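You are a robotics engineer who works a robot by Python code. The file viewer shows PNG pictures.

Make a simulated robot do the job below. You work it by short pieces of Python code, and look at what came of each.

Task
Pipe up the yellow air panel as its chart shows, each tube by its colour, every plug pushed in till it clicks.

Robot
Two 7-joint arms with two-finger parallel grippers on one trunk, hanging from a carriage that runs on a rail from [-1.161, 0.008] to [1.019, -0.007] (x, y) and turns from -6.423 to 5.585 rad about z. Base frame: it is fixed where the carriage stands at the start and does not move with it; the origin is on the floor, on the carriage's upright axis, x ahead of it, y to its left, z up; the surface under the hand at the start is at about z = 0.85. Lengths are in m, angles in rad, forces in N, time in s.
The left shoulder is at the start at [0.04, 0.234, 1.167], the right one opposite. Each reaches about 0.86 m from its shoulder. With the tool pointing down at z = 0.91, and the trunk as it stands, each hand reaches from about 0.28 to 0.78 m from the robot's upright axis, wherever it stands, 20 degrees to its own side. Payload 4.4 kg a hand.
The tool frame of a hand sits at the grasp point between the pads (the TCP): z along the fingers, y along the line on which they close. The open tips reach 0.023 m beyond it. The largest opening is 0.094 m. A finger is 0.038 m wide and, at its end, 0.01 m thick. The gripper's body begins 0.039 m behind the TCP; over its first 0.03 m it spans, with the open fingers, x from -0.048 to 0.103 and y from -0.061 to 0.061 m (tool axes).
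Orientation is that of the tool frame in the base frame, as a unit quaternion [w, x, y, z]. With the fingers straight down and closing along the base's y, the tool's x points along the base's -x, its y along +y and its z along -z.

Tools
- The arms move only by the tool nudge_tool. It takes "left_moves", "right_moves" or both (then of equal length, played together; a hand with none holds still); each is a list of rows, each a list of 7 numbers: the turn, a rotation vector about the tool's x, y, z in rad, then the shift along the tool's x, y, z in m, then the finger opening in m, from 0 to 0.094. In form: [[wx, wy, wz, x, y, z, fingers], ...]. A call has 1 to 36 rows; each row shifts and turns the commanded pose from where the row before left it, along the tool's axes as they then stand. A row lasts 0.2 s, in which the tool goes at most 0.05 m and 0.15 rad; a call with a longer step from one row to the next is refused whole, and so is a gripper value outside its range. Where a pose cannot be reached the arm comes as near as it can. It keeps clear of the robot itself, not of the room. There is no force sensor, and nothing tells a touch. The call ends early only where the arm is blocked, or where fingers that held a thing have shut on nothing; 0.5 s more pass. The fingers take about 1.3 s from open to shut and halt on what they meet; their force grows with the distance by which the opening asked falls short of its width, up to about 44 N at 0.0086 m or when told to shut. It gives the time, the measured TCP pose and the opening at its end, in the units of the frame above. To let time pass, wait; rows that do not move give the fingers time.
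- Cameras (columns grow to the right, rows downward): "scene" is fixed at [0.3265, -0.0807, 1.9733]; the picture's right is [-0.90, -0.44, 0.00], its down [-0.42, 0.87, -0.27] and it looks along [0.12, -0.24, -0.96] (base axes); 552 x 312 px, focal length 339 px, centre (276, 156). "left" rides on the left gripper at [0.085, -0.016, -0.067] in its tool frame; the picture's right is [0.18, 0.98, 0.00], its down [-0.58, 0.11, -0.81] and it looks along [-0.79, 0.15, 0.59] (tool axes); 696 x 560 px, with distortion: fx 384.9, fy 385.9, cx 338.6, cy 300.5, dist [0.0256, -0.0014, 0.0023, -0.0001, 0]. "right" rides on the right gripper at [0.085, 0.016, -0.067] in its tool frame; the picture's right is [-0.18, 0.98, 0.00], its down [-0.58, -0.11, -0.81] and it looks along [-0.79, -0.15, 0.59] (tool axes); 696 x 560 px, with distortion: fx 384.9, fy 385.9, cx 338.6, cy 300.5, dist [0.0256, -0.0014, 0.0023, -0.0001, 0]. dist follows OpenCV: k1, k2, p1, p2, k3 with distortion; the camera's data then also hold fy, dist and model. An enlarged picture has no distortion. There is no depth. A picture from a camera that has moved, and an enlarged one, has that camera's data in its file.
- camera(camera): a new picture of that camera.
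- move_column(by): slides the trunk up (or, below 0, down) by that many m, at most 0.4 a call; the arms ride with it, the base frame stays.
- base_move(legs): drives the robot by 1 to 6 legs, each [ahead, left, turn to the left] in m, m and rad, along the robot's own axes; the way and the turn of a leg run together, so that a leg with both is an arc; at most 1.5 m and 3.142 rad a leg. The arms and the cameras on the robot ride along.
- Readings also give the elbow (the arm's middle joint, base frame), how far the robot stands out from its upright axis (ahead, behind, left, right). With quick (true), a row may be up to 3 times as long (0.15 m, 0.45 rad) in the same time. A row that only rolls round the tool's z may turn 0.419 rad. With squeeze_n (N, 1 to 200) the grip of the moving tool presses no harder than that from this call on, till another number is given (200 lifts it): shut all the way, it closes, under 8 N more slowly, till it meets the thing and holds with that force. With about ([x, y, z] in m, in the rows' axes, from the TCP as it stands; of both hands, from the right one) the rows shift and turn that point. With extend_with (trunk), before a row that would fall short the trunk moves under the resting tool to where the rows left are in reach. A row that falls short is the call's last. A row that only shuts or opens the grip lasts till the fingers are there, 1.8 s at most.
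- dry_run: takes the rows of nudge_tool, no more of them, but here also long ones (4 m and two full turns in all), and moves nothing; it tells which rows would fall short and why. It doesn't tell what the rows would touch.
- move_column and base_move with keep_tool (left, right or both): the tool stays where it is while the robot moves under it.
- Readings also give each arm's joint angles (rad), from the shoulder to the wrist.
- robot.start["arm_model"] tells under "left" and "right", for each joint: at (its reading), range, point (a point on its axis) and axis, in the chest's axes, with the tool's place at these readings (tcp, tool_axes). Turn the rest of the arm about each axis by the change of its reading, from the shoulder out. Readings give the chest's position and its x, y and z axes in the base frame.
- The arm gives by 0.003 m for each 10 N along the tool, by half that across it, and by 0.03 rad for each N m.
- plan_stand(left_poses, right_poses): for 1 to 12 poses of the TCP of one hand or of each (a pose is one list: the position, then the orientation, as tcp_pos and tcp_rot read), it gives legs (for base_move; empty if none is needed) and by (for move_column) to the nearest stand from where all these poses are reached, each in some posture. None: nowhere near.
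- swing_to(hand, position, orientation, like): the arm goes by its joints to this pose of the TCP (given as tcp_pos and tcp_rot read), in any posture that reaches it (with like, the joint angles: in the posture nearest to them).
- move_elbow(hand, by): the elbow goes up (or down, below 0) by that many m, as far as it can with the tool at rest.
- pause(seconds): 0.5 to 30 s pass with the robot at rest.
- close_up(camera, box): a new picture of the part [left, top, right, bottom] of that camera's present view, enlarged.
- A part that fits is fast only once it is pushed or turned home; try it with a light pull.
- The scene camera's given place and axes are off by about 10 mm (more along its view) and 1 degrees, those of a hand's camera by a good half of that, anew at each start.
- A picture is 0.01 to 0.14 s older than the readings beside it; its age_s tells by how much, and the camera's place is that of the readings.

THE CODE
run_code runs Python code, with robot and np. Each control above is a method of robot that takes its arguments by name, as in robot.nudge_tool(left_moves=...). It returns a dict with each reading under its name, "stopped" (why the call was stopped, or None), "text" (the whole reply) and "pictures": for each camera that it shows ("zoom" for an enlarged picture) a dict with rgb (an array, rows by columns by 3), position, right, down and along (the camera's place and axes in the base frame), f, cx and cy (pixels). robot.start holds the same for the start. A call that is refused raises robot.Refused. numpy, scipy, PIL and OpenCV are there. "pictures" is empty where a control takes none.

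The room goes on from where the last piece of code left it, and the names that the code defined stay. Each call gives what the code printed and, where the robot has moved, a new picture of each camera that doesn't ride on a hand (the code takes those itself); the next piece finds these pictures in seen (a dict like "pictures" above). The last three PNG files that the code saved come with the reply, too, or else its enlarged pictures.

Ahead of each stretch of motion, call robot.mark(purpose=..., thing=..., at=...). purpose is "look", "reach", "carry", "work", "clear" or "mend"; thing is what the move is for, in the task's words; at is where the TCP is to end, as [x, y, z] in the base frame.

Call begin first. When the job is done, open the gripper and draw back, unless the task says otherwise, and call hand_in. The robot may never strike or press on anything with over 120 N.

Request:
begin()

```text
The code runs in /workdir/runs/start0.
t: 0.0
left_tcp_pos: [0.5361, -0.0296, 1.2337]
left_tcp_rot: [-0.001, -0.002, 1.0, 0.0]
left_grip_width: 0.0939
left_joint angles: [1.775, 0.08, -1.189, 1.239, 1.648, -2.011, 1.218]
left_elbow: [0.4036, 0.2345, 1.2569]
right_tcp_pos: [0.3907, -0.4119, 1.2491]
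right_tcp_rot: [-0.001, 0.0, 1.0, 0.0]
right_grip_width: 0.094
right_joint angles: [-0.08, 2.192, 0.342, 1.888, 2.231, -1.574, 0.456]
right_elbow: [0.0876, -0.5323, 1.3916]
trunk travel left (down, up): [-0.304, 0.466]
robot x, y, heading: [0.0005, 0.0017, 0.001]
stands out: [0.586, 0.094, 0.314, 0.616]
chest position: [0.0001, 0.0, 1.1669]
chest axes: [[1.0, 0.0, 0.0], [0.0, 1.0, 0.0], [0.0, 0.0, 1.0]]
at 0 s; pictures: scene
```

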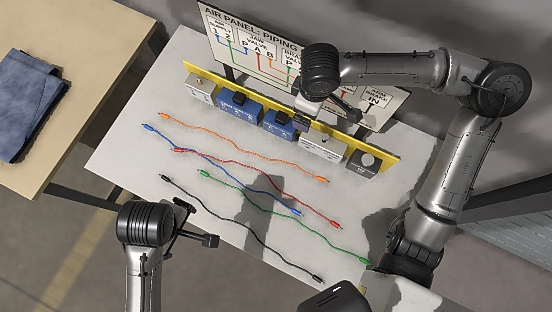

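```python
from PIL import Image
import json
print({k:v for k,v in robot.start.items() if k not in('pictures','text')})
def save(p,name):
    Image.fromarray(np.asarray(p['rgb']).astype(np.uint8)).save(name)
s0=robot.start['pictures']['scene']
print({k:v for k,v in s0.items() if k!='rgb'})
r=robot.close_up(camera='scene',box=[170,0,420,190]); z=r['pictures']['zoom']; save(z,'z1.png'); print(z['rgb'].shape,{k:v for k,v in z.items() if k!='rgb'})
r=robot.camera(camera='left'); save(r['pictures']['left'],'l.png');print({k:v for k,v in r['pictures']['left'].items() if k!='rgb'})
L0=r['pictures']['left']
r=robot.camera(camera='right'); save(r['pictures']['right'],'r.png')
R0=r['pictures']['right']
```

```text
{'stopped': None, 't': 0.0, 'left_tcp_pos': [0.5361, -0.0296, 1.2337], 'left_tcp_rot': [-0.001, -0.002, 1.0, 0.0], 'left_grip_width': 0.0939, 'left_joint angles': [1.775, 0.08, -1.189, 1.239, 1.648, -2.011, 1.218], 'left_elbow': [0.4036, 0.2345, 1.2569], 'right_tcp_pos': [0.3907, -0.4119, 1.2491], 'right_tcp_rot': [-0.001, 0.0, 1.0, 0.0], 'right_grip_width': 0.094, 'right_joint angles': [-0.08, 2.192, 0.342, 1.888, 2.231, -1.574, 0.456], 'right_elbow': [0.0876, -0.5323, 1.3916], 'trunk travel left (down, up)': [-0.304, 0.466], 'robot x, y, heading': [0.0005, 0.0017, 0.001], 'stands out': [0.586, 0.094, 0.314, 0.616], 'chest position': [0.0001, 0.0, 1.1669], 'chest axes': [[1.0, 0.0, 0.0], [0.0, 1.0, 0.0], [0.0, 0.0, 1.0]], 'arm_model': {'left': {'at': [1.7757, 0.07994, -1.18927, 1.23988, 1.64707, -2.0101, 1.21772], 'range': [[-1.15192, 2.96706], [-0.40143, 2.56563], [-2.56563, 2.56563], [0.03491, 2.51327], [-2.86234, 2.86234], [-2.00713, 2.00713], [-3.00197, 3.00197]], 'point': [[0.04, 0.1614, 0.0], [0.04, 0.2344, 0.0], [0.1497, 0.2433, 0.0228], [0.4054, 0.2354, 0.0878],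 [0.467, 0.1587, 0.1342], [0.5366, -0.0292, 0.2282], [0.5365, -0.0292, 0.1732]], 'axis': [[0.0, -1.0, 0.0], [-0.2034, 0.0, 0.9791], [-0.976, -0.0799, -0.2027], [0.2179, -0.3711, -0.9027], [-0.3142, 0.849, -0.4248], [-0.9379, -0.3468, 0.0005], [0.0006, -0.0003, 1.0]], 'slides': [False, False, False, False, False, False, False], 'tcp': [0.5365, -0.0292, 0.0662], 'tool_axes': [[-1.0, -0.0011, 0.0006], [-0.0011, 1.0, 0.0003], [-0.0006, 0.0003, -1.0]]}, 'right': {'at': [-0.07994, 2.19301, 0.34139, 1.88932, 2.23071, -1.57499, 0.45518], 'range': [[-1.15192, 2.96706], [-0.40143, 2.56563], [-2.56563, 2.56563], [0.03491, 2.51327], [-2.86234, 2.86234], [-2.00713, 2.00713], [-3.00197, 3.00197]], 'point': [[0.04, -0.1614, 0.0], [0.04, -0.2343, 0.0], [0.0452, -0.3256, 0.0653], [0.0875, -0.5326, 0.2237], [0.1918, -0.509, 0.2433], [0.3906, -0.4117, 0.2442], [0.3906, -0.4117, 0.1892]], 'axis': [[0.0, -1.0, 0.0], [-0.9968, 0.0, 0.0799], [0.0465, -0.8126, 0.581], [-0.2725, 0.5492, 0.79], [0.8981, 0.4397, 0.0041], [0.4397, -0.8981, 0.0001], [0.0001, -0.0001, -1.0]], 'slides': [False, False, False, False, False, False, False], 'tcp': [0.3906, -0.4117, 0.0822], 'tool_axes': [[-1.0, 0.0, -0.0001], [0.0, 1.0, -0.0001], [0.0001, -0.0001, -1.0]]}}}
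{'position': array([ 0.3265, -0.0807,  1.9733]), 'right': array([-0.8996, -0.4367,  0.    ]), 'down': array([-0.4208,  0.8668, -0.2676]), 'along': array([ 0.1169, -0.2407, -0.9635]), 'f': 339.4, 'cx': 276.0, 'cy': 156.0, 'age_s': 0.126}
(312, 552, 3) {'position': array([ 0.3265, -0.0807,  1.9733]), 'right': array([-0.8996, -0.4367,  0.    ]), 'down': array([-0.4208,  0.8668, -0.2676]), 'along': array([ 0.1169, -0.2407, -0.9635]), 'f': 557.3, 'cx': 244.8, 'cy': 256.2, 'age_s': 0.126}
{'position': array([ 0.4519, -0.047 ,  1.3013]), 'right': array([-0.1862,  0.9825,  0.0014]), 'down': array([0.583 , 0.1093, 0.8052]), 'along': array([ 0.7909,  0.1508, -0.5931]), 'f': 384.9, 'cx': 338.6, 'cy': 300.5, 'fy': 385.9, 'dist': array([ 0.0256, -0.0014,  0.0023, -0.0001,  0.    ]), 'model': 'radial', 'age_s': 0.109}
at 0 s; pictures: z1.png, l.png, r.png
```

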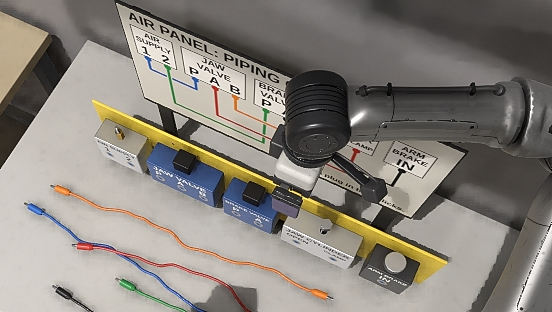

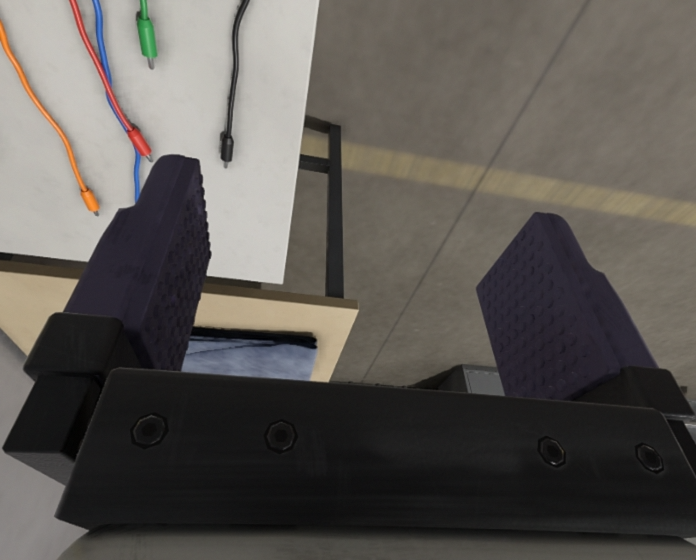

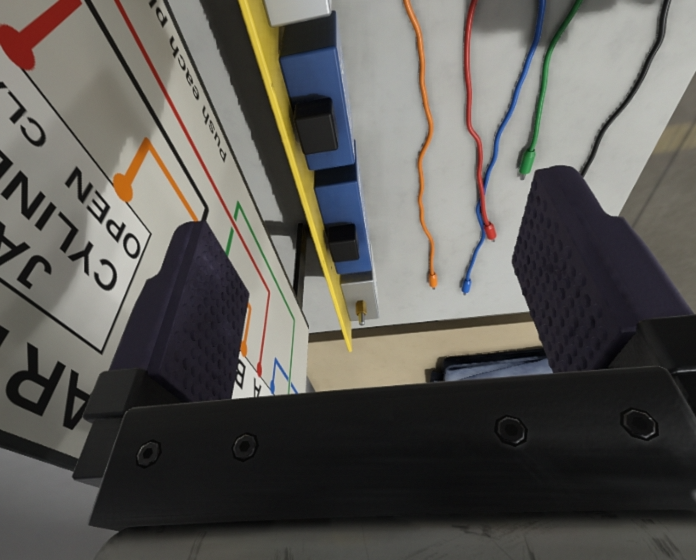

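```python
import cv2
def ray(p,u,v):
    if 'dist' in p and p.get('dist') is not None:
        K=np.array([[p['f'],0,p['cx']],[0,p.get('fy',p['f']),p['cy']],[0,0,1]])
        x,y=cv2.undistortPoints(np.array([[[u,v]]],float),K,np.array(p['dist'],float))[0,0]
    else:
        x=(u-p['cx'])/p['f']; y=(v-p['cy'])/p.get('fy',p['f'])
    d=np.array(p['right'])*x+np.array(p['down'])*y+np.array(p['along'])
    return np.array(p['position'],float),d/np.linalg.norm(d)
def hit(p,u,v,val=0.85,ax=2):
    o,d=ray(p,u,v); return o+d*(val-o[ax])/d[ax]
np.set_printoptions(precision=4,suppress=True)
for n,(u,v) in dict(or1=(165,117),or2=(321,179),bl1=(148,127),bl2=(296,213),rd1=(179,150),rd2=(335,223),gr1=(204,173),gr2=(364,260),bk1=(165,178),bk2=(317,278),tabA=(180,26),tabB=(85,167),tabC=(310,287),tabD=(443,142),panL=(186,90),panR=(370,180)).items():
    print(n,hit(s0,u,v))
Z={}
for i,b in enumerate([[175,50,305,150],[280,100,410,200],[190,0,320,100]]):
    z=robot.close_up(camera='scene',box=b)['pictures']['zoom']; Z[i]=z
    im=Image.fromarray(z['rgb']); print(im.size); im.resize((im.width*2,im.height*2),Image.LANCZOS).save(f'z{i}.png')
```

```text
or1 [ 0.8798 -0.3185  0.85  ]
or2 [ 0.2912 -0.3552  0.85  ]
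bl1 [ 0.9142 -0.2599  0.85  ]
bl2 [ 0.3189 -0.2153  0.85  ]
rd1 [ 0.7734 -0.2344  0.85  ]
rd2 [ 0.191  -0.2415  0.85  ]
gr1 [ 0.6561 -0.201   0.85  ]
gr2 [ 0.063  -0.1756  0.85  ]
bk1 [ 0.7661 -0.1284  0.85  ]
bk2 [ 0.1749 -0.0615  0.85  ]
tabA [ 1.0213 -0.6667  0.85  ]
tabB [ 1.0308 -0.0424  0.85  ]
tabC [ 0.1837 -0.0279  0.85  ]
tabD [-0.0372 -0.6602  0.85  ]
panL [ 0.8654 -0.4424  0.85  ]
panR [ 0.1413 -0.4241  0.85  ]
(552, 312)
(552, 312)
(552, 312)
at 0 s; pictures: z0.png, z1.png, z2.png
```

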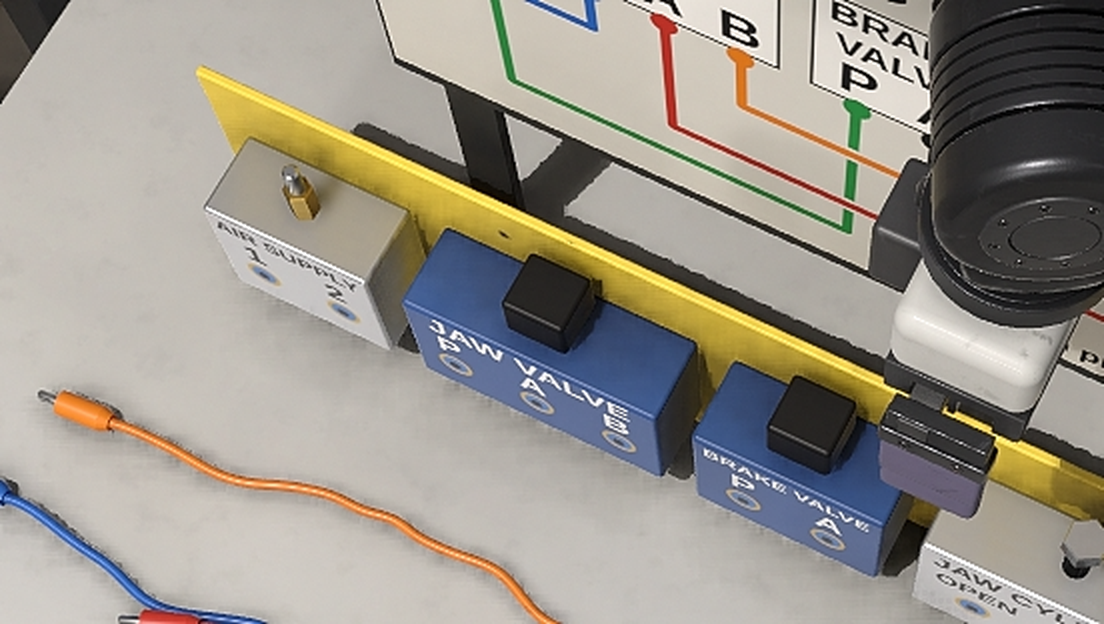

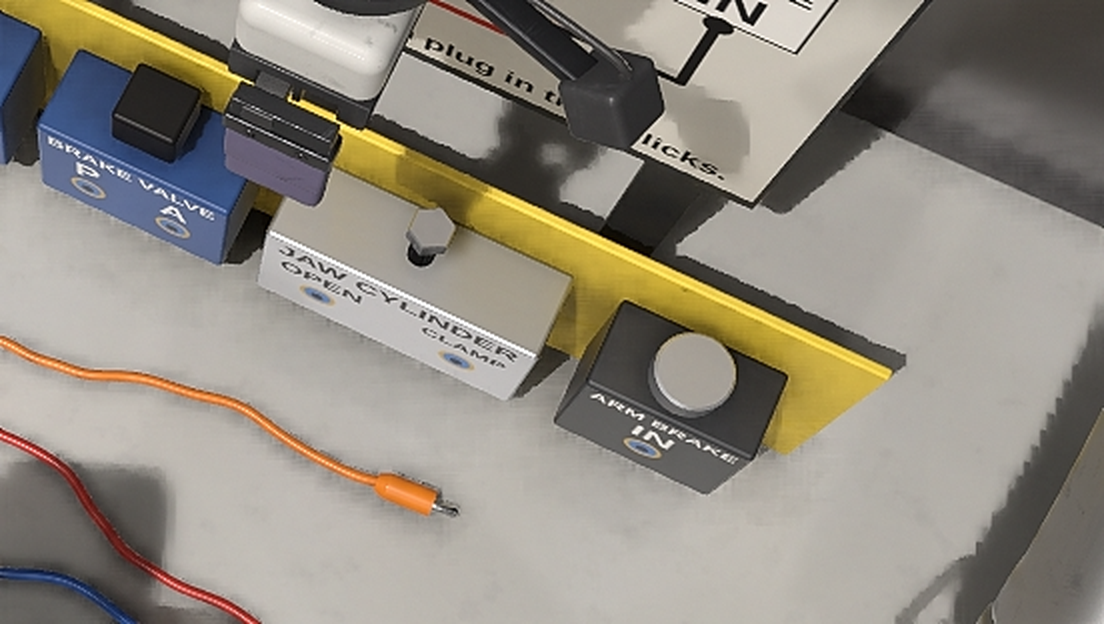

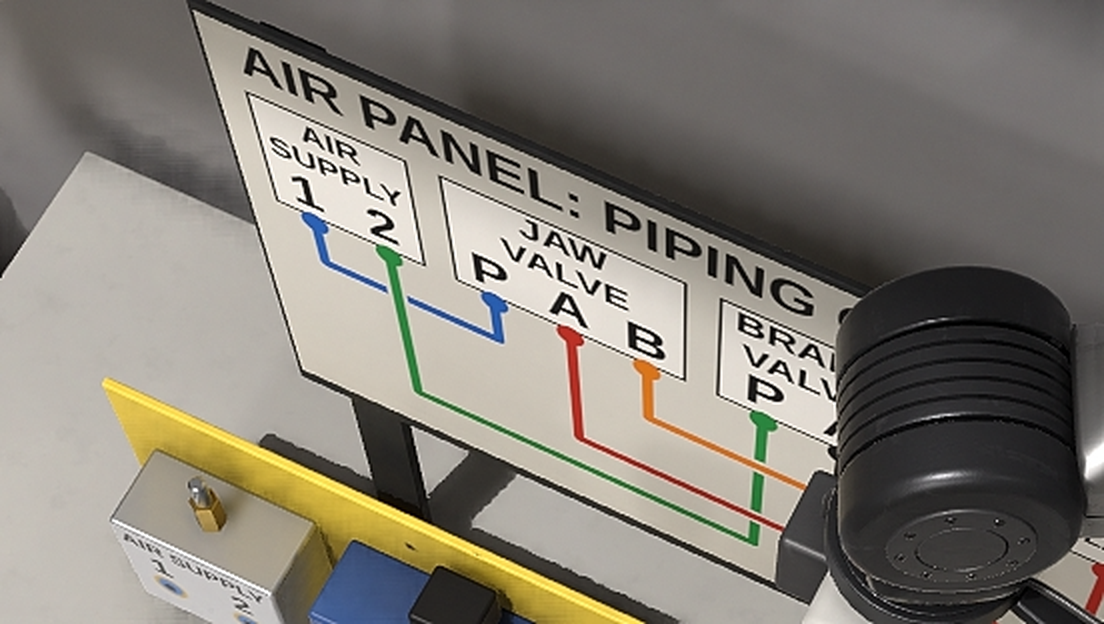

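```python
def zoom(cam,box,name=None,scale=1):
    z=robot.close_up(camera=cam,box=[int(b) for b in box])['pictures']['zoom']
    if name:
        im=Image.fromarray(z['rgb'])
        if scale!=1: im=im.resize((im.width*scale,im.height*scale),Image.LANCZOS)
        im.save(name)
    return z
za=zoom('right',[230,0,480,200],'a.png'); print(za['rgb'].shape,{k:v for k,v in za.items() if k!='rgb'})
zb=zoom('right',[280,160,530,360],'b.png')
zc=zoom('left',[50,0,300,220],'c.png')
```

```text
(562, 696, 3) {'position': array([ 0.3059, -0.3961,  1.3162]), 'right': array([ 0.184 ,  0.9829, -0.001 ]), 'down': array([ 0.5818, -0.108 ,  0.8061]), 'along': array([ 0.7923, -0.149 , -0.5917]), 'f': 1075.2, 'cx': 302.4, 'cy': 834.3, 'age_s': 0.115}
at 0 s; pictures: a.png, b.png, c.png
```

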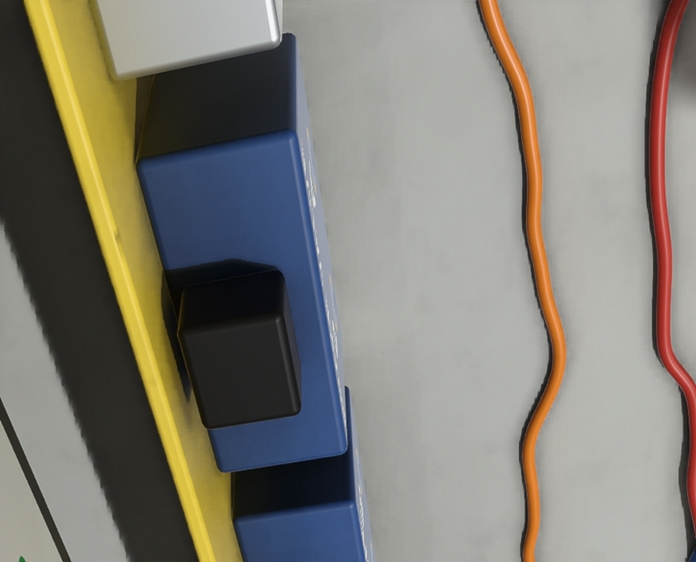

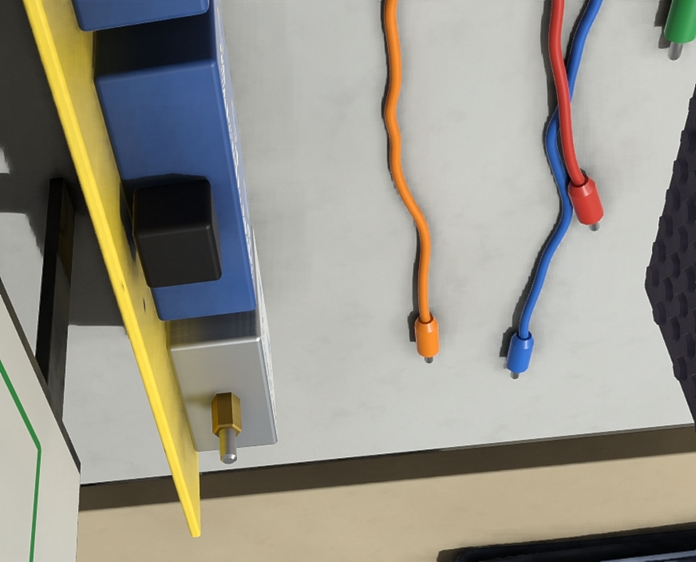

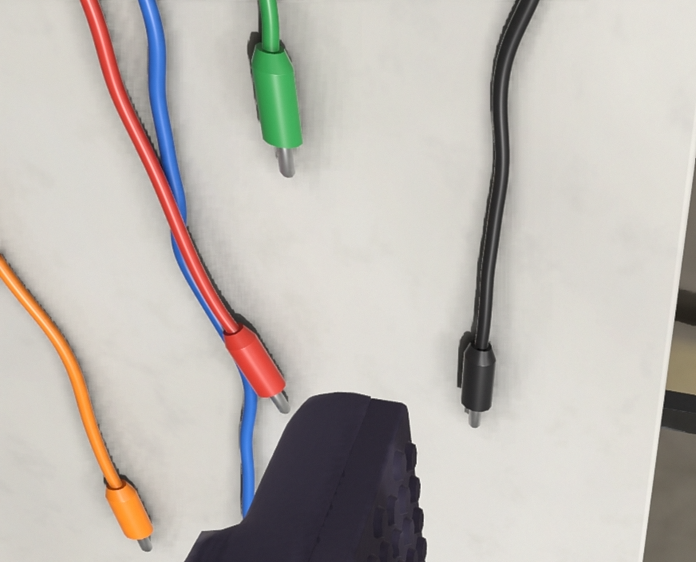

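```python
def tri(obs):
    A=np.zeros((3,3));b=np.zeros(3);rs=[]
    for p,u,v in obs:
        o,d=ray(p,u,v);M=np.eye(3)-np.outer(d,d);A+=M;b+=M@o;rs.append((o,M))
    X=np.linalg.solve(A,b)
    return X,[round(float(np.linalg.norm(M@(X-o))),4) for o,M in rs]
print('orange tip',tri([(zb,429,360),(zc,147,548)]),tri([(zb,429,360),(zc,147,548),(Z[0],40/2,396/2)]))
print('red tip',tri([(zb,596,228),(zc,284,410)]))
print('green tip',tri([(zb,675,56),(zc,289,174)]))
print('green shoulder',hit(zc,284,146,0.858),'rear',hit(zc,271,47,0.858),'tip',hit(zc,289,176,0.858),'w',hit(zc,257,100,0.858),hit(zc,297,100,0.858))
print('yellow top corner',tri([(zb,198,535),(Z[0],200/2,68/2)]))
print('supply top front far corner',tri([(zb,276,443),(Z[0],205/2,208/2)]))
print('jaw top front near corner',tri([(zb,214,61),(Z[0],657/2,424/2)]))
print('brake top front near corner',tri([(za,296,133),(Z[1],222/2,216/2)]))
print('brake bottom front near corner',tri([(za,294,35),(Z[1],224/2,263/2)]))
print('brake top rear near corner',tri([(za,138,160),(Z[1],250/2,175/2)]))
print('cube top front near',tri([(za,290,317),(Z[1],172/2,136/2)]))
zd=zoom('scene',[320,60,430,150],'a.png',2)
ze=zoom('right',[0,0,300,500],'b.png')
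zf=zoom('scene',[130,90,400,300],'c.png',2)
```

```text
orange tip (array([ 0.8993, -0.3246,  0.8636]), [0.0047, 0.0047]) (array([ 0.9023, -0.3222,  0.8615]), [0.0054, 0.0056, 0.0055])
red tip (array([ 0.7904, -0.2299,  0.8634]), [0.0047, 0.0047])
green tip (array([ 0.6744, -0.2066,  0.8625]), [0.0048, 0.0048])
green shoulder [ 0.6608 -0.2057  0.858 ] rear [ 0.6257 -0.2038  0.858 ] tip [ 0.6724 -0.2059  0.858 ] w [ 0.6454 -0.2129  0.858 ] [ 0.6425 -0.1974  0.858 ]
yellow top corner (array([ 0.8438, -0.4755,  1.0164]), [0.0019, 0.0019])
supply top front far corner (array([ 0.8256, -0.4252,  0.9704]), [0.0031, 0.0031])
jaw top front near corner (array([ 0.5597, -0.4214,  0.9689]), [0.0039, 0.0039])
brake top front near corner (array([ 0.4361, -0.4215,  0.9578]), [0.0023, 0.0023])
brake bottom front near corner (array([ 0.432 , -0.4215,  0.8882]), [0.0032, 0.0032])
brake top rear near corner (array([ 0.4399, -0.4674,  0.929 ]), [0.0118, 0.0118])
cube top front near (array([ 0.469 , -0.431 ,  1.0034]), [0.0003, 0.0003])
at 0 s; pictures: a.png, b.png, c.png
```

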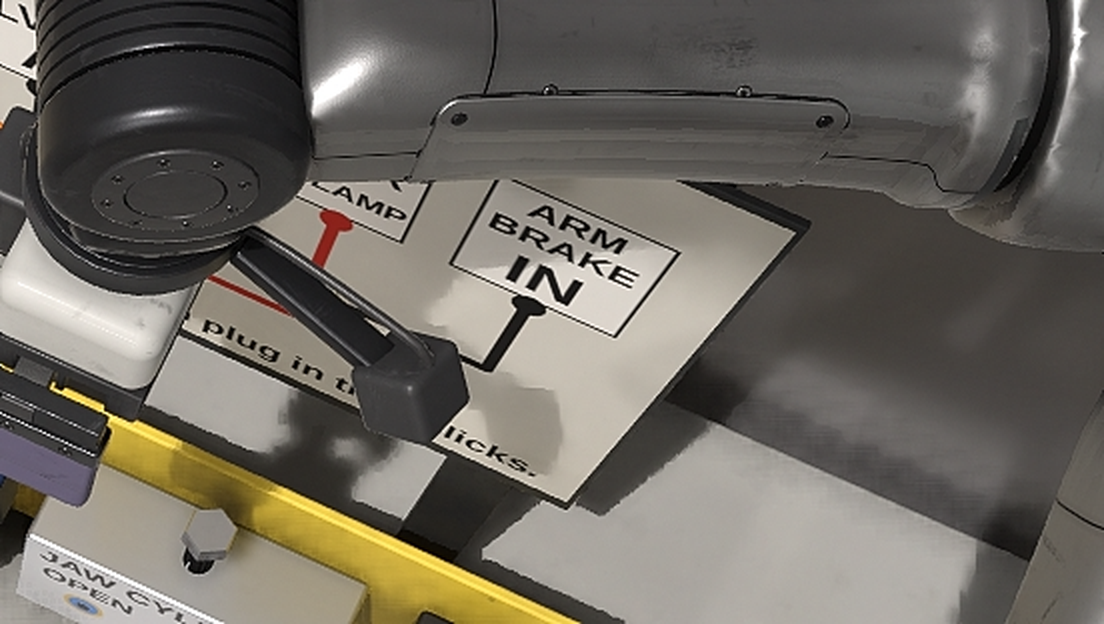

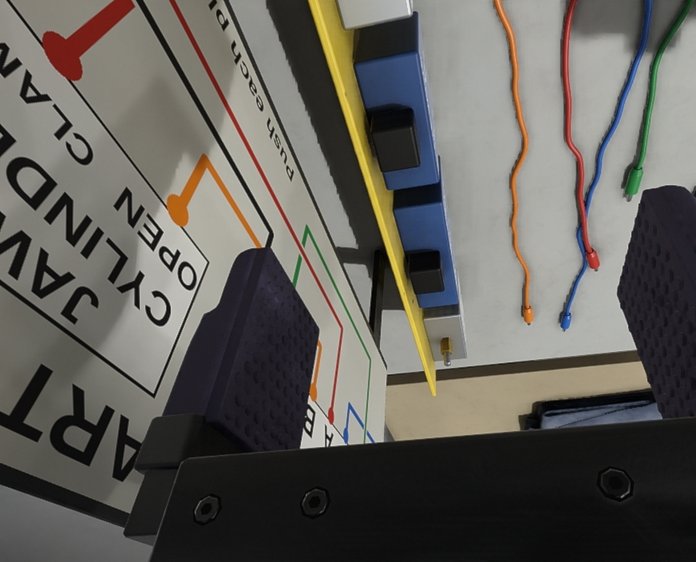

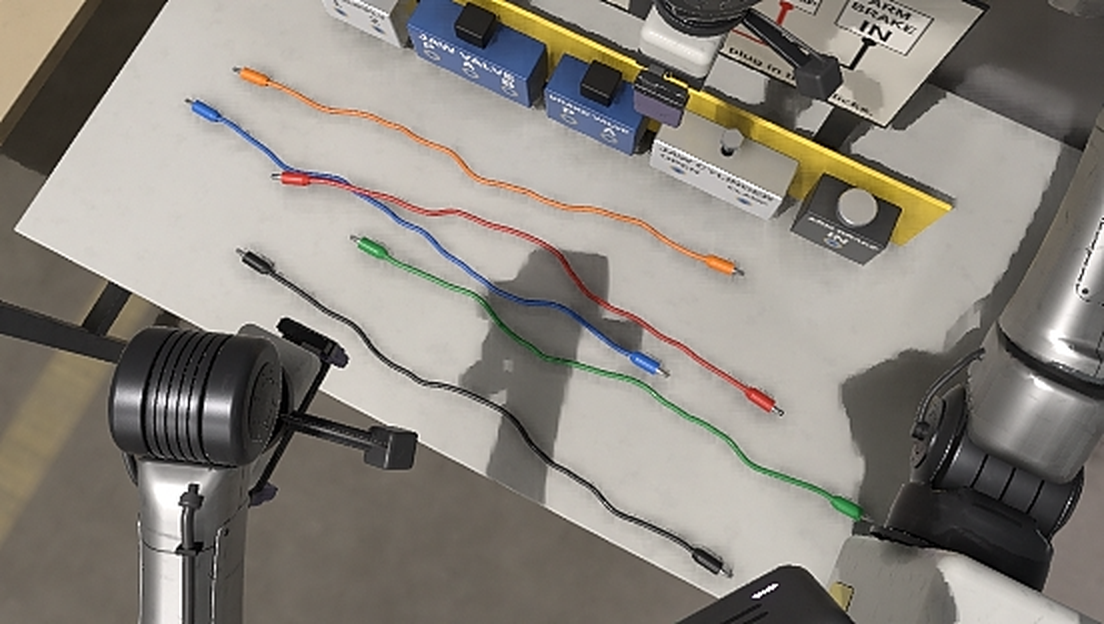

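```python
print('chart green corner',tri([(ze,306,227),(Z[2],754/2,544/2)]))
print('chart red clamp dot',tri([(ze,62,57),(zd,335/2,219/2)]))
print('chart green corner2',tri([(ze,370,358),(Z[2],417/2,391/2)]))
for y in(-0.52,-0.54): print(hit(zd,810/2,222/2,y,1),hit(Z[2],190/2,0,y,1),hit(zd,568/2,505/2,y,1))
ports_s={}
for n,(zi,u,v) in dict(S1=(0,263,273),S2=(0,343,312),JP=(0,455,365),JA=(0,537,402),JB=(0,619,441),BP=(0,743,499),BA=(0,828,539),OP=(1,317,295),CL=(1,456,360),IN=(1,642,447)).items():
    ports_s[n]=hit(Z[zi],u/2,v/2,-0.421,1); print(n,ports_s[n])
zg=zoom('scene',[280,70,372,135],'a.png',2)
zh=zoom('scene',[130,190,230,260],'b.png',2)
```

```text
chart green corner (array([ 0.5001, -0.5177,  1.0566]), [0.0021, 0.0021])
chart red clamp dot (array([ 0.3419, -0.5154,  1.1672]), [0.0002, 0.0002])
chart green corner2 (array([ 0.6844, -0.5217,  1.0525]), [0.0018, 0.0018])
[ 0.2015 -0.52    1.281 ] [ 0.7513 -0.52    1.2863] [ 0.201  -0.52    1.0081]
[ 0.1958 -0.54    1.2495] [ 0.7707 -0.54    1.2551] [ 0.1953 -0.54    0.9642]
S1 [ 0.8041 -0.421   0.914 ]
S2 [ 0.7549 -0.421   0.9103]
JP [ 0.686  -0.421   0.9076]
JA [ 0.6356 -0.421   0.9086]
JB [ 0.5861 -0.421   0.9063]
BP [ 0.5117 -0.421   0.9045]
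BA [ 0.4613 -0.421   0.9029]
OP [ 0.3766 -0.421   0.9   ]
CL [ 0.296  -0.421   0.8981]
IN [ 0.1899 -0.421   0.8955]
at 0 s; pictures: a.png, b.png
```

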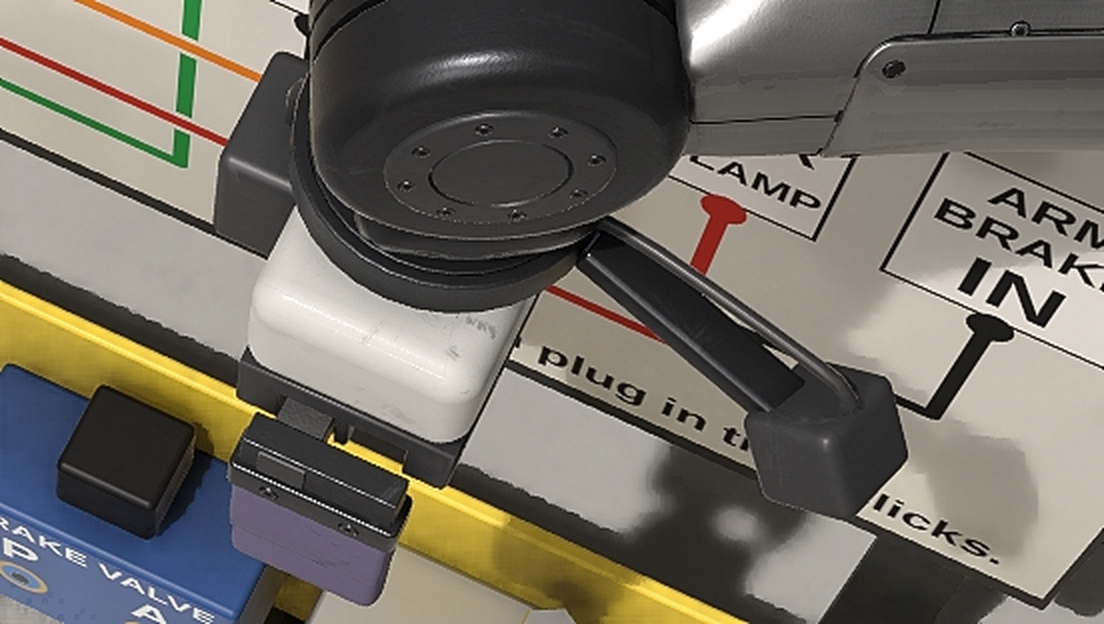

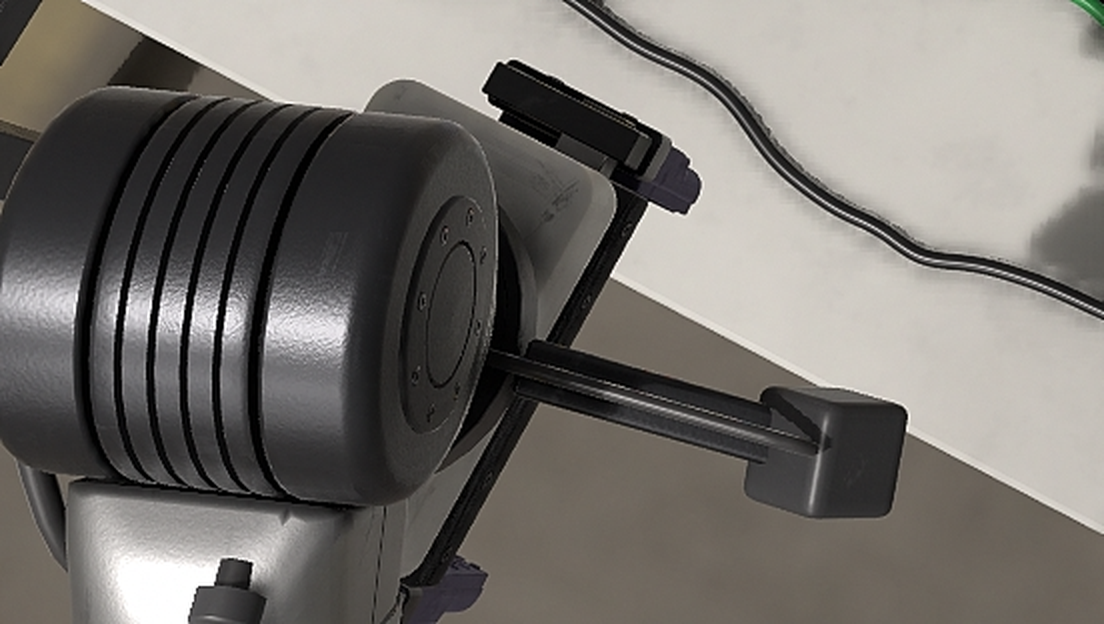

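```python
from scipy.spatial.transform import Rotation as Rot
def q2R(q): q=np.array(q,float); return Rot.from_quat([q[1],q[2],q[3],q[0]]).as_matrix()
def R2q(R): x,y,z,w=Rot.from_matrix(R).as_quat(); return [float(w),float(x),float(y),float(z)]
def proj(p,X):
    d=np.array(X,float)-p['position']; x=d@p['right']/(d@p['along']); y=d@p['down']/(d@p['along'])
    if p.get('dist') is not None:
        k1,k2,p1,p2,k3=p['dist']; r2=x*x+y*y; c=1+k1*r2+k2*r2*r2
        x,y=x*c+2*p1*x*y+p2*(r2+2*x*x),y*c+p1*(r2+2*y*y)+2*p2*x*y
    return np.array([p['f']*x+p['cx'],p.get('fy',p['f'])*y+p['cy']])
Rr=q2R(robot.start['right_tcp_rot']);Pr=np.array(robot.start['right_tcp_pos'])
for t in[(-0.019,0.057,0.023),(0.019,0.057,0.023),(-0.019,0.061,-0.039),(0.019,0.061,-0.039),(0,0,-0.162),(0.085,0.016,-0.067),(-0.048,0.015,-0.05),(-0.048,0.015,-0.09),(-0.048,-0.015,-0.09)]:
    print(t,2*proj(zg,Pr+Rr@np.array(t)))
zi=zoom('scene',[284,82,330,108],'a.png',2)
zj=zoom('scene',[215,85,270,125],'b.png',2)
zk=zoom('right',[270,0,386,110],'c.png')
```

```text
(-0.019, 0.057, 0.023) [256.0019 527.8953]
(0.019, 0.057, 0.023) [397.8233 591.9601]
(-0.019, 0.061, -0.039) [262.9566 444.91  ]
(0.019, 0.061, -0.039) [416.6029 513.784 ]
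(0, 0, -0.162) [520.5429 -22.8576]
(0.085, 0.016, -0.067) [792.4885 416.5734]
(-0.048, 0.015, -0.05) [235.4003 204.37  ]
(-0.048, 0.015, -0.09) [244.0547 120.2461]
(-0.048, -0.015, -0.09) [302.6188   7.716 ]
at 0 s; pictures: a.png, b.png, c.png
```

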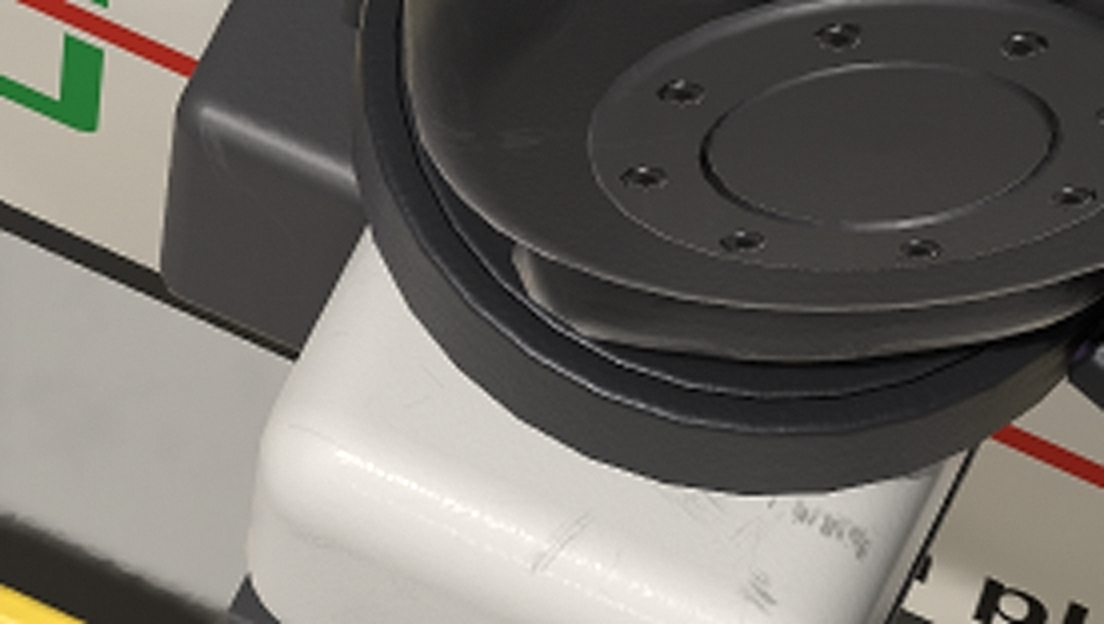

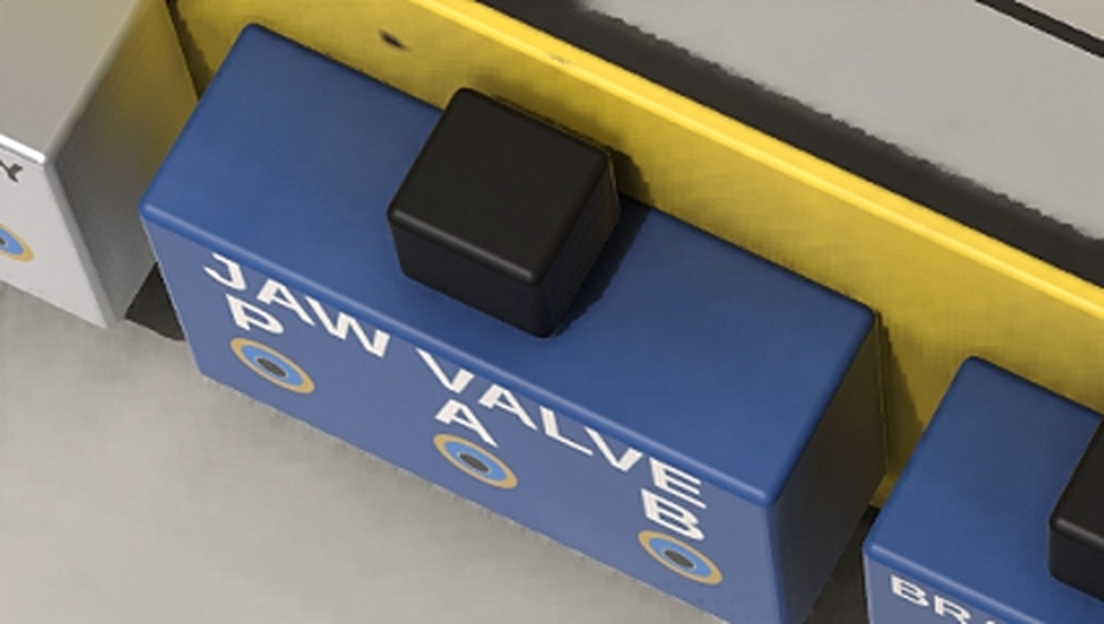

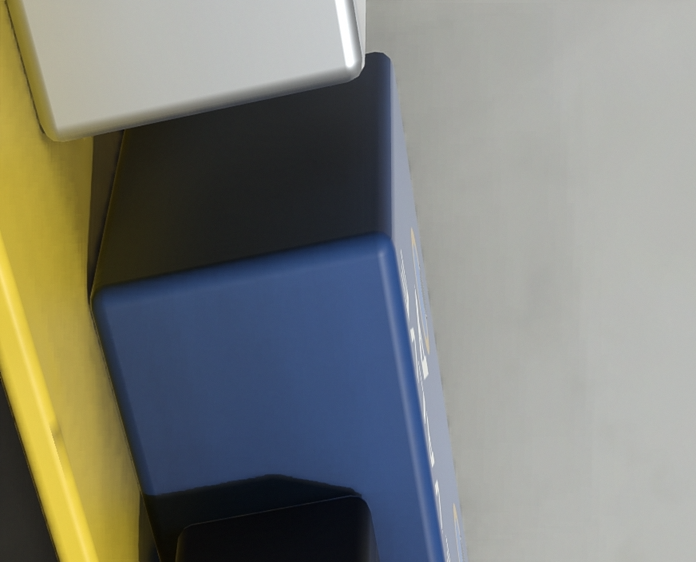

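```python
Y=-0.421
tl=hit(zj,140/2,208/2,Y,1); tr=hit(zj,768/2,503/2,Y,1); bl=hit(zj,200/2,375/2,Y,1)
print(tl,tr,bl,[hit(zj,u/2,v/2,Y,1) for u,v in[(272,365),(475,461),(680,558),(232,346),(313,386),(259,359),(285,372)]])
zt=(tl[2]+tr[2])/2
cb=hit(zj,548/2,339/2,zt); print('cube base fr',cb,'fl',hit(zj,402/2,273/2,zt),'block rear',hit(zj,878/2,312/2,zt))
print('cube top',hit(zj,536/2,282/2,cb[1],1))
# gripper box with pixel offset
off=np.array([-22,15])
def t2px(t): return 2*proj(zg,Pr+Rr@np.array(t))+off
for t in[(-0.048,0.013,-0.045),(-0.048,0.013,-0.08),(-0.048,-0.013,-0.08),(-0.048,0.014,-0.04),(-0.025,0.04,-0.039),(0.025,0.04,-0.039),(0.025,0.04,-0.05)]: print(t,t2px(t))
AM=robot.start['arm_model']
def fk(hand,q,pts=False):
    m=AM[hand];R=np.eye(3);t=np.zeros(3);P=[]
    for i in range(7):
        p=np.array(m['point'][i]);a=np.array(m['axis'][i]);a=a/np.linalg.norm(a)
        Ri=Rot.from_rotvec(a*(q[i]-m['at'][i])).as_matrix()
        P.append(R@p+t)
        t=R@(p-Ri@p)+t;R=R@Ri
    X=R@np.array(m['tcp'])+t; RR=R@np.array(m['tool_axes']).T
    return (X,RR,P) if pts else (X,RR)
for h in('left','right'):
    X,RR,P=fk(h,np.zeros(7),True);print(X,RR,np.array(P))
```

```text
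[ 0.7066 -0.421   0.9684] [ 0.5614 -0.421   0.9635] [ 0.7084 -0.421   0.8805] [array([ 0.6854, -0.421 ,  0.909 ]), array([ 0.636 , -0.421 ,  0.9072]), array([ 0.5863, -0.421 ,  0.9052]), array([ 0.6952, -0.421 ,  0.9095]), array([ 0.6756, -0.421 ,  0.9076]), array([ 0.6886, -0.421 ,  0.9091]), array([ 0.6824, -0.421 ,  0.9084])]
cube base fr [ 0.6179 -0.4327  0.966 ] fl [ 0.6518 -0.4326  0.966 ] block rear [ 0.5595 -0.4677  0.966 ]
cube top [ 0.6175 -0.4327  0.9944]
(-0.048, 0.013, -0.045) [216.1001 222.0788]
(-0.048, 0.013, -0.08) [223.6929 149.6467]
(-0.048, -0.013, -0.08) [273.7862  53.24  ]
(-0.048, 0.014, -0.04) [213.2241 235.4697]
(-0.025, 0.04, -0.039) [256.0645 371.7252]
(0.025, 0.04, -0.039) [457.1583 461.1005]
(0.025, 0.04, -0.05) [463.0262 442.2646]
[ 0.0399  0.2343 -0.862 ] [[-1.      0.0001 -0.0001]
 [ 0.0001  1.      0.    ]
 [ 0.0001  0.     -1.    ]] [[ 0.04    0.1614  0.    ]
 [ 0.04    0.2344  0.    ]
 [ 0.04    0.2343 -0.1124]
 [ 0.0712  0.2344 -0.3745]
 [ 0.0399  0.2344 -0.4787]
 [ 0.0398  0.2344 -0.7   ]
 [ 0.0398  0.2344 -0.755 ]]
[ 0.0399 -0.2343 -0.862 ] [[-1.  0.  0.]
 [ 0.  1.  0.]
 [-0.  0. -1.]] [[ 0.04   -0.1614  0.    ]
 [ 0.04   -0.2343  0.    ]
 [ 0.04   -0.2343 -0.1124]
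 [ 0.0712 -0.2342 -0.3746]
 [ 0.04   -0.2343 -0.4787]
 [ 0.0399 -0.2343 -0.7   ]
 [ 0.0399 -0.2343 -0.755 ]]
at 0 s; pictures: none, as the robot has not moved
```

```python
pp=dict(orL=(165,117),orR=(321,179),blL=(148,127),blR=(296,213),rdL=(179,150),rdR=(335,223),grL=(204,173),grR=(364,260),bkL=(165,178),bkR=(317,278))
ZP={}
sheet=Image.new('RGB',(552*3,312*4))
for i,(n,(u,v)) in enumerate(pp.items()):
    ZP[n]=zoom('scene',[u-23,v-13,u+23,v+13]); sheet.paste(Image.fromarray(ZP[n]['rgb']),(552*(i%3),312*(i//3)))
sheet.save('a.png')
def Rtool(yaw,tilt=0.0,roll=0.0):
    # yaw: heading of the plug tip (tool -x); tilt: fingers lean toward the tip; roll about plug axis
    R0=np.diag([-1.,1,-1])
    return Rot.from_euler('z',yaw).as_matrix()@Rot.from_euler('x',roll).as_matrix()@Rot.from_euler('y',-tilt).as_matrix()@R0
print(Rtool(0,0.1))
def rel(P0,R0,P1,R1,g):
    return [*map(float,Rot.from_matrix(R0.T@R1).as_rotvec()),*map(float,R0.T@(np.array(P1)-P0)),float(g)]
Rl=q2R(robot.start['left_tcp_rot']);Pl=np.array(robot.start['left_tcp_pos'])
r=robot.dry_run(left_moves=[rel(Pl,Rl,[0.32,0.27,1.12],Rtool(0.5,0.1),0.05)],right_moves=[rel(Pr,Rr,[0.33,-0.17,1.12],Rtool(-0.5,0.1),0.05)])
print(r)
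zoom('scene',[400,130,552,312],'b.png',2)
FL=[zoom('left',[0,140,260,400]),zoom('left',[440,190,696,430])]
FR=[zoom('right',[50,200,300,440]),zoom('right',[470,150,696,400])]
sheet=Image.new('RGB',(696*2,562*2))
for i,z in enumerate(FL+FR): sheet.paste(Image.fromarray(z['rgb']),(696*(i%2),562*(i//2)))
sheet.point(lambda v:255*(v/255)**0.55).save('c.png')
```

```text
[[-0.995   0.      0.0998]
 [ 0.      1.      0.    ]
 [-0.0998  0.     -0.995 ]]
{'stopped': None, 'text': 'every row is in reach', 'every row is in reach': '', 'pictures': {}}
at 0 s; pictures: scene, a.png, b.png, c.png
```

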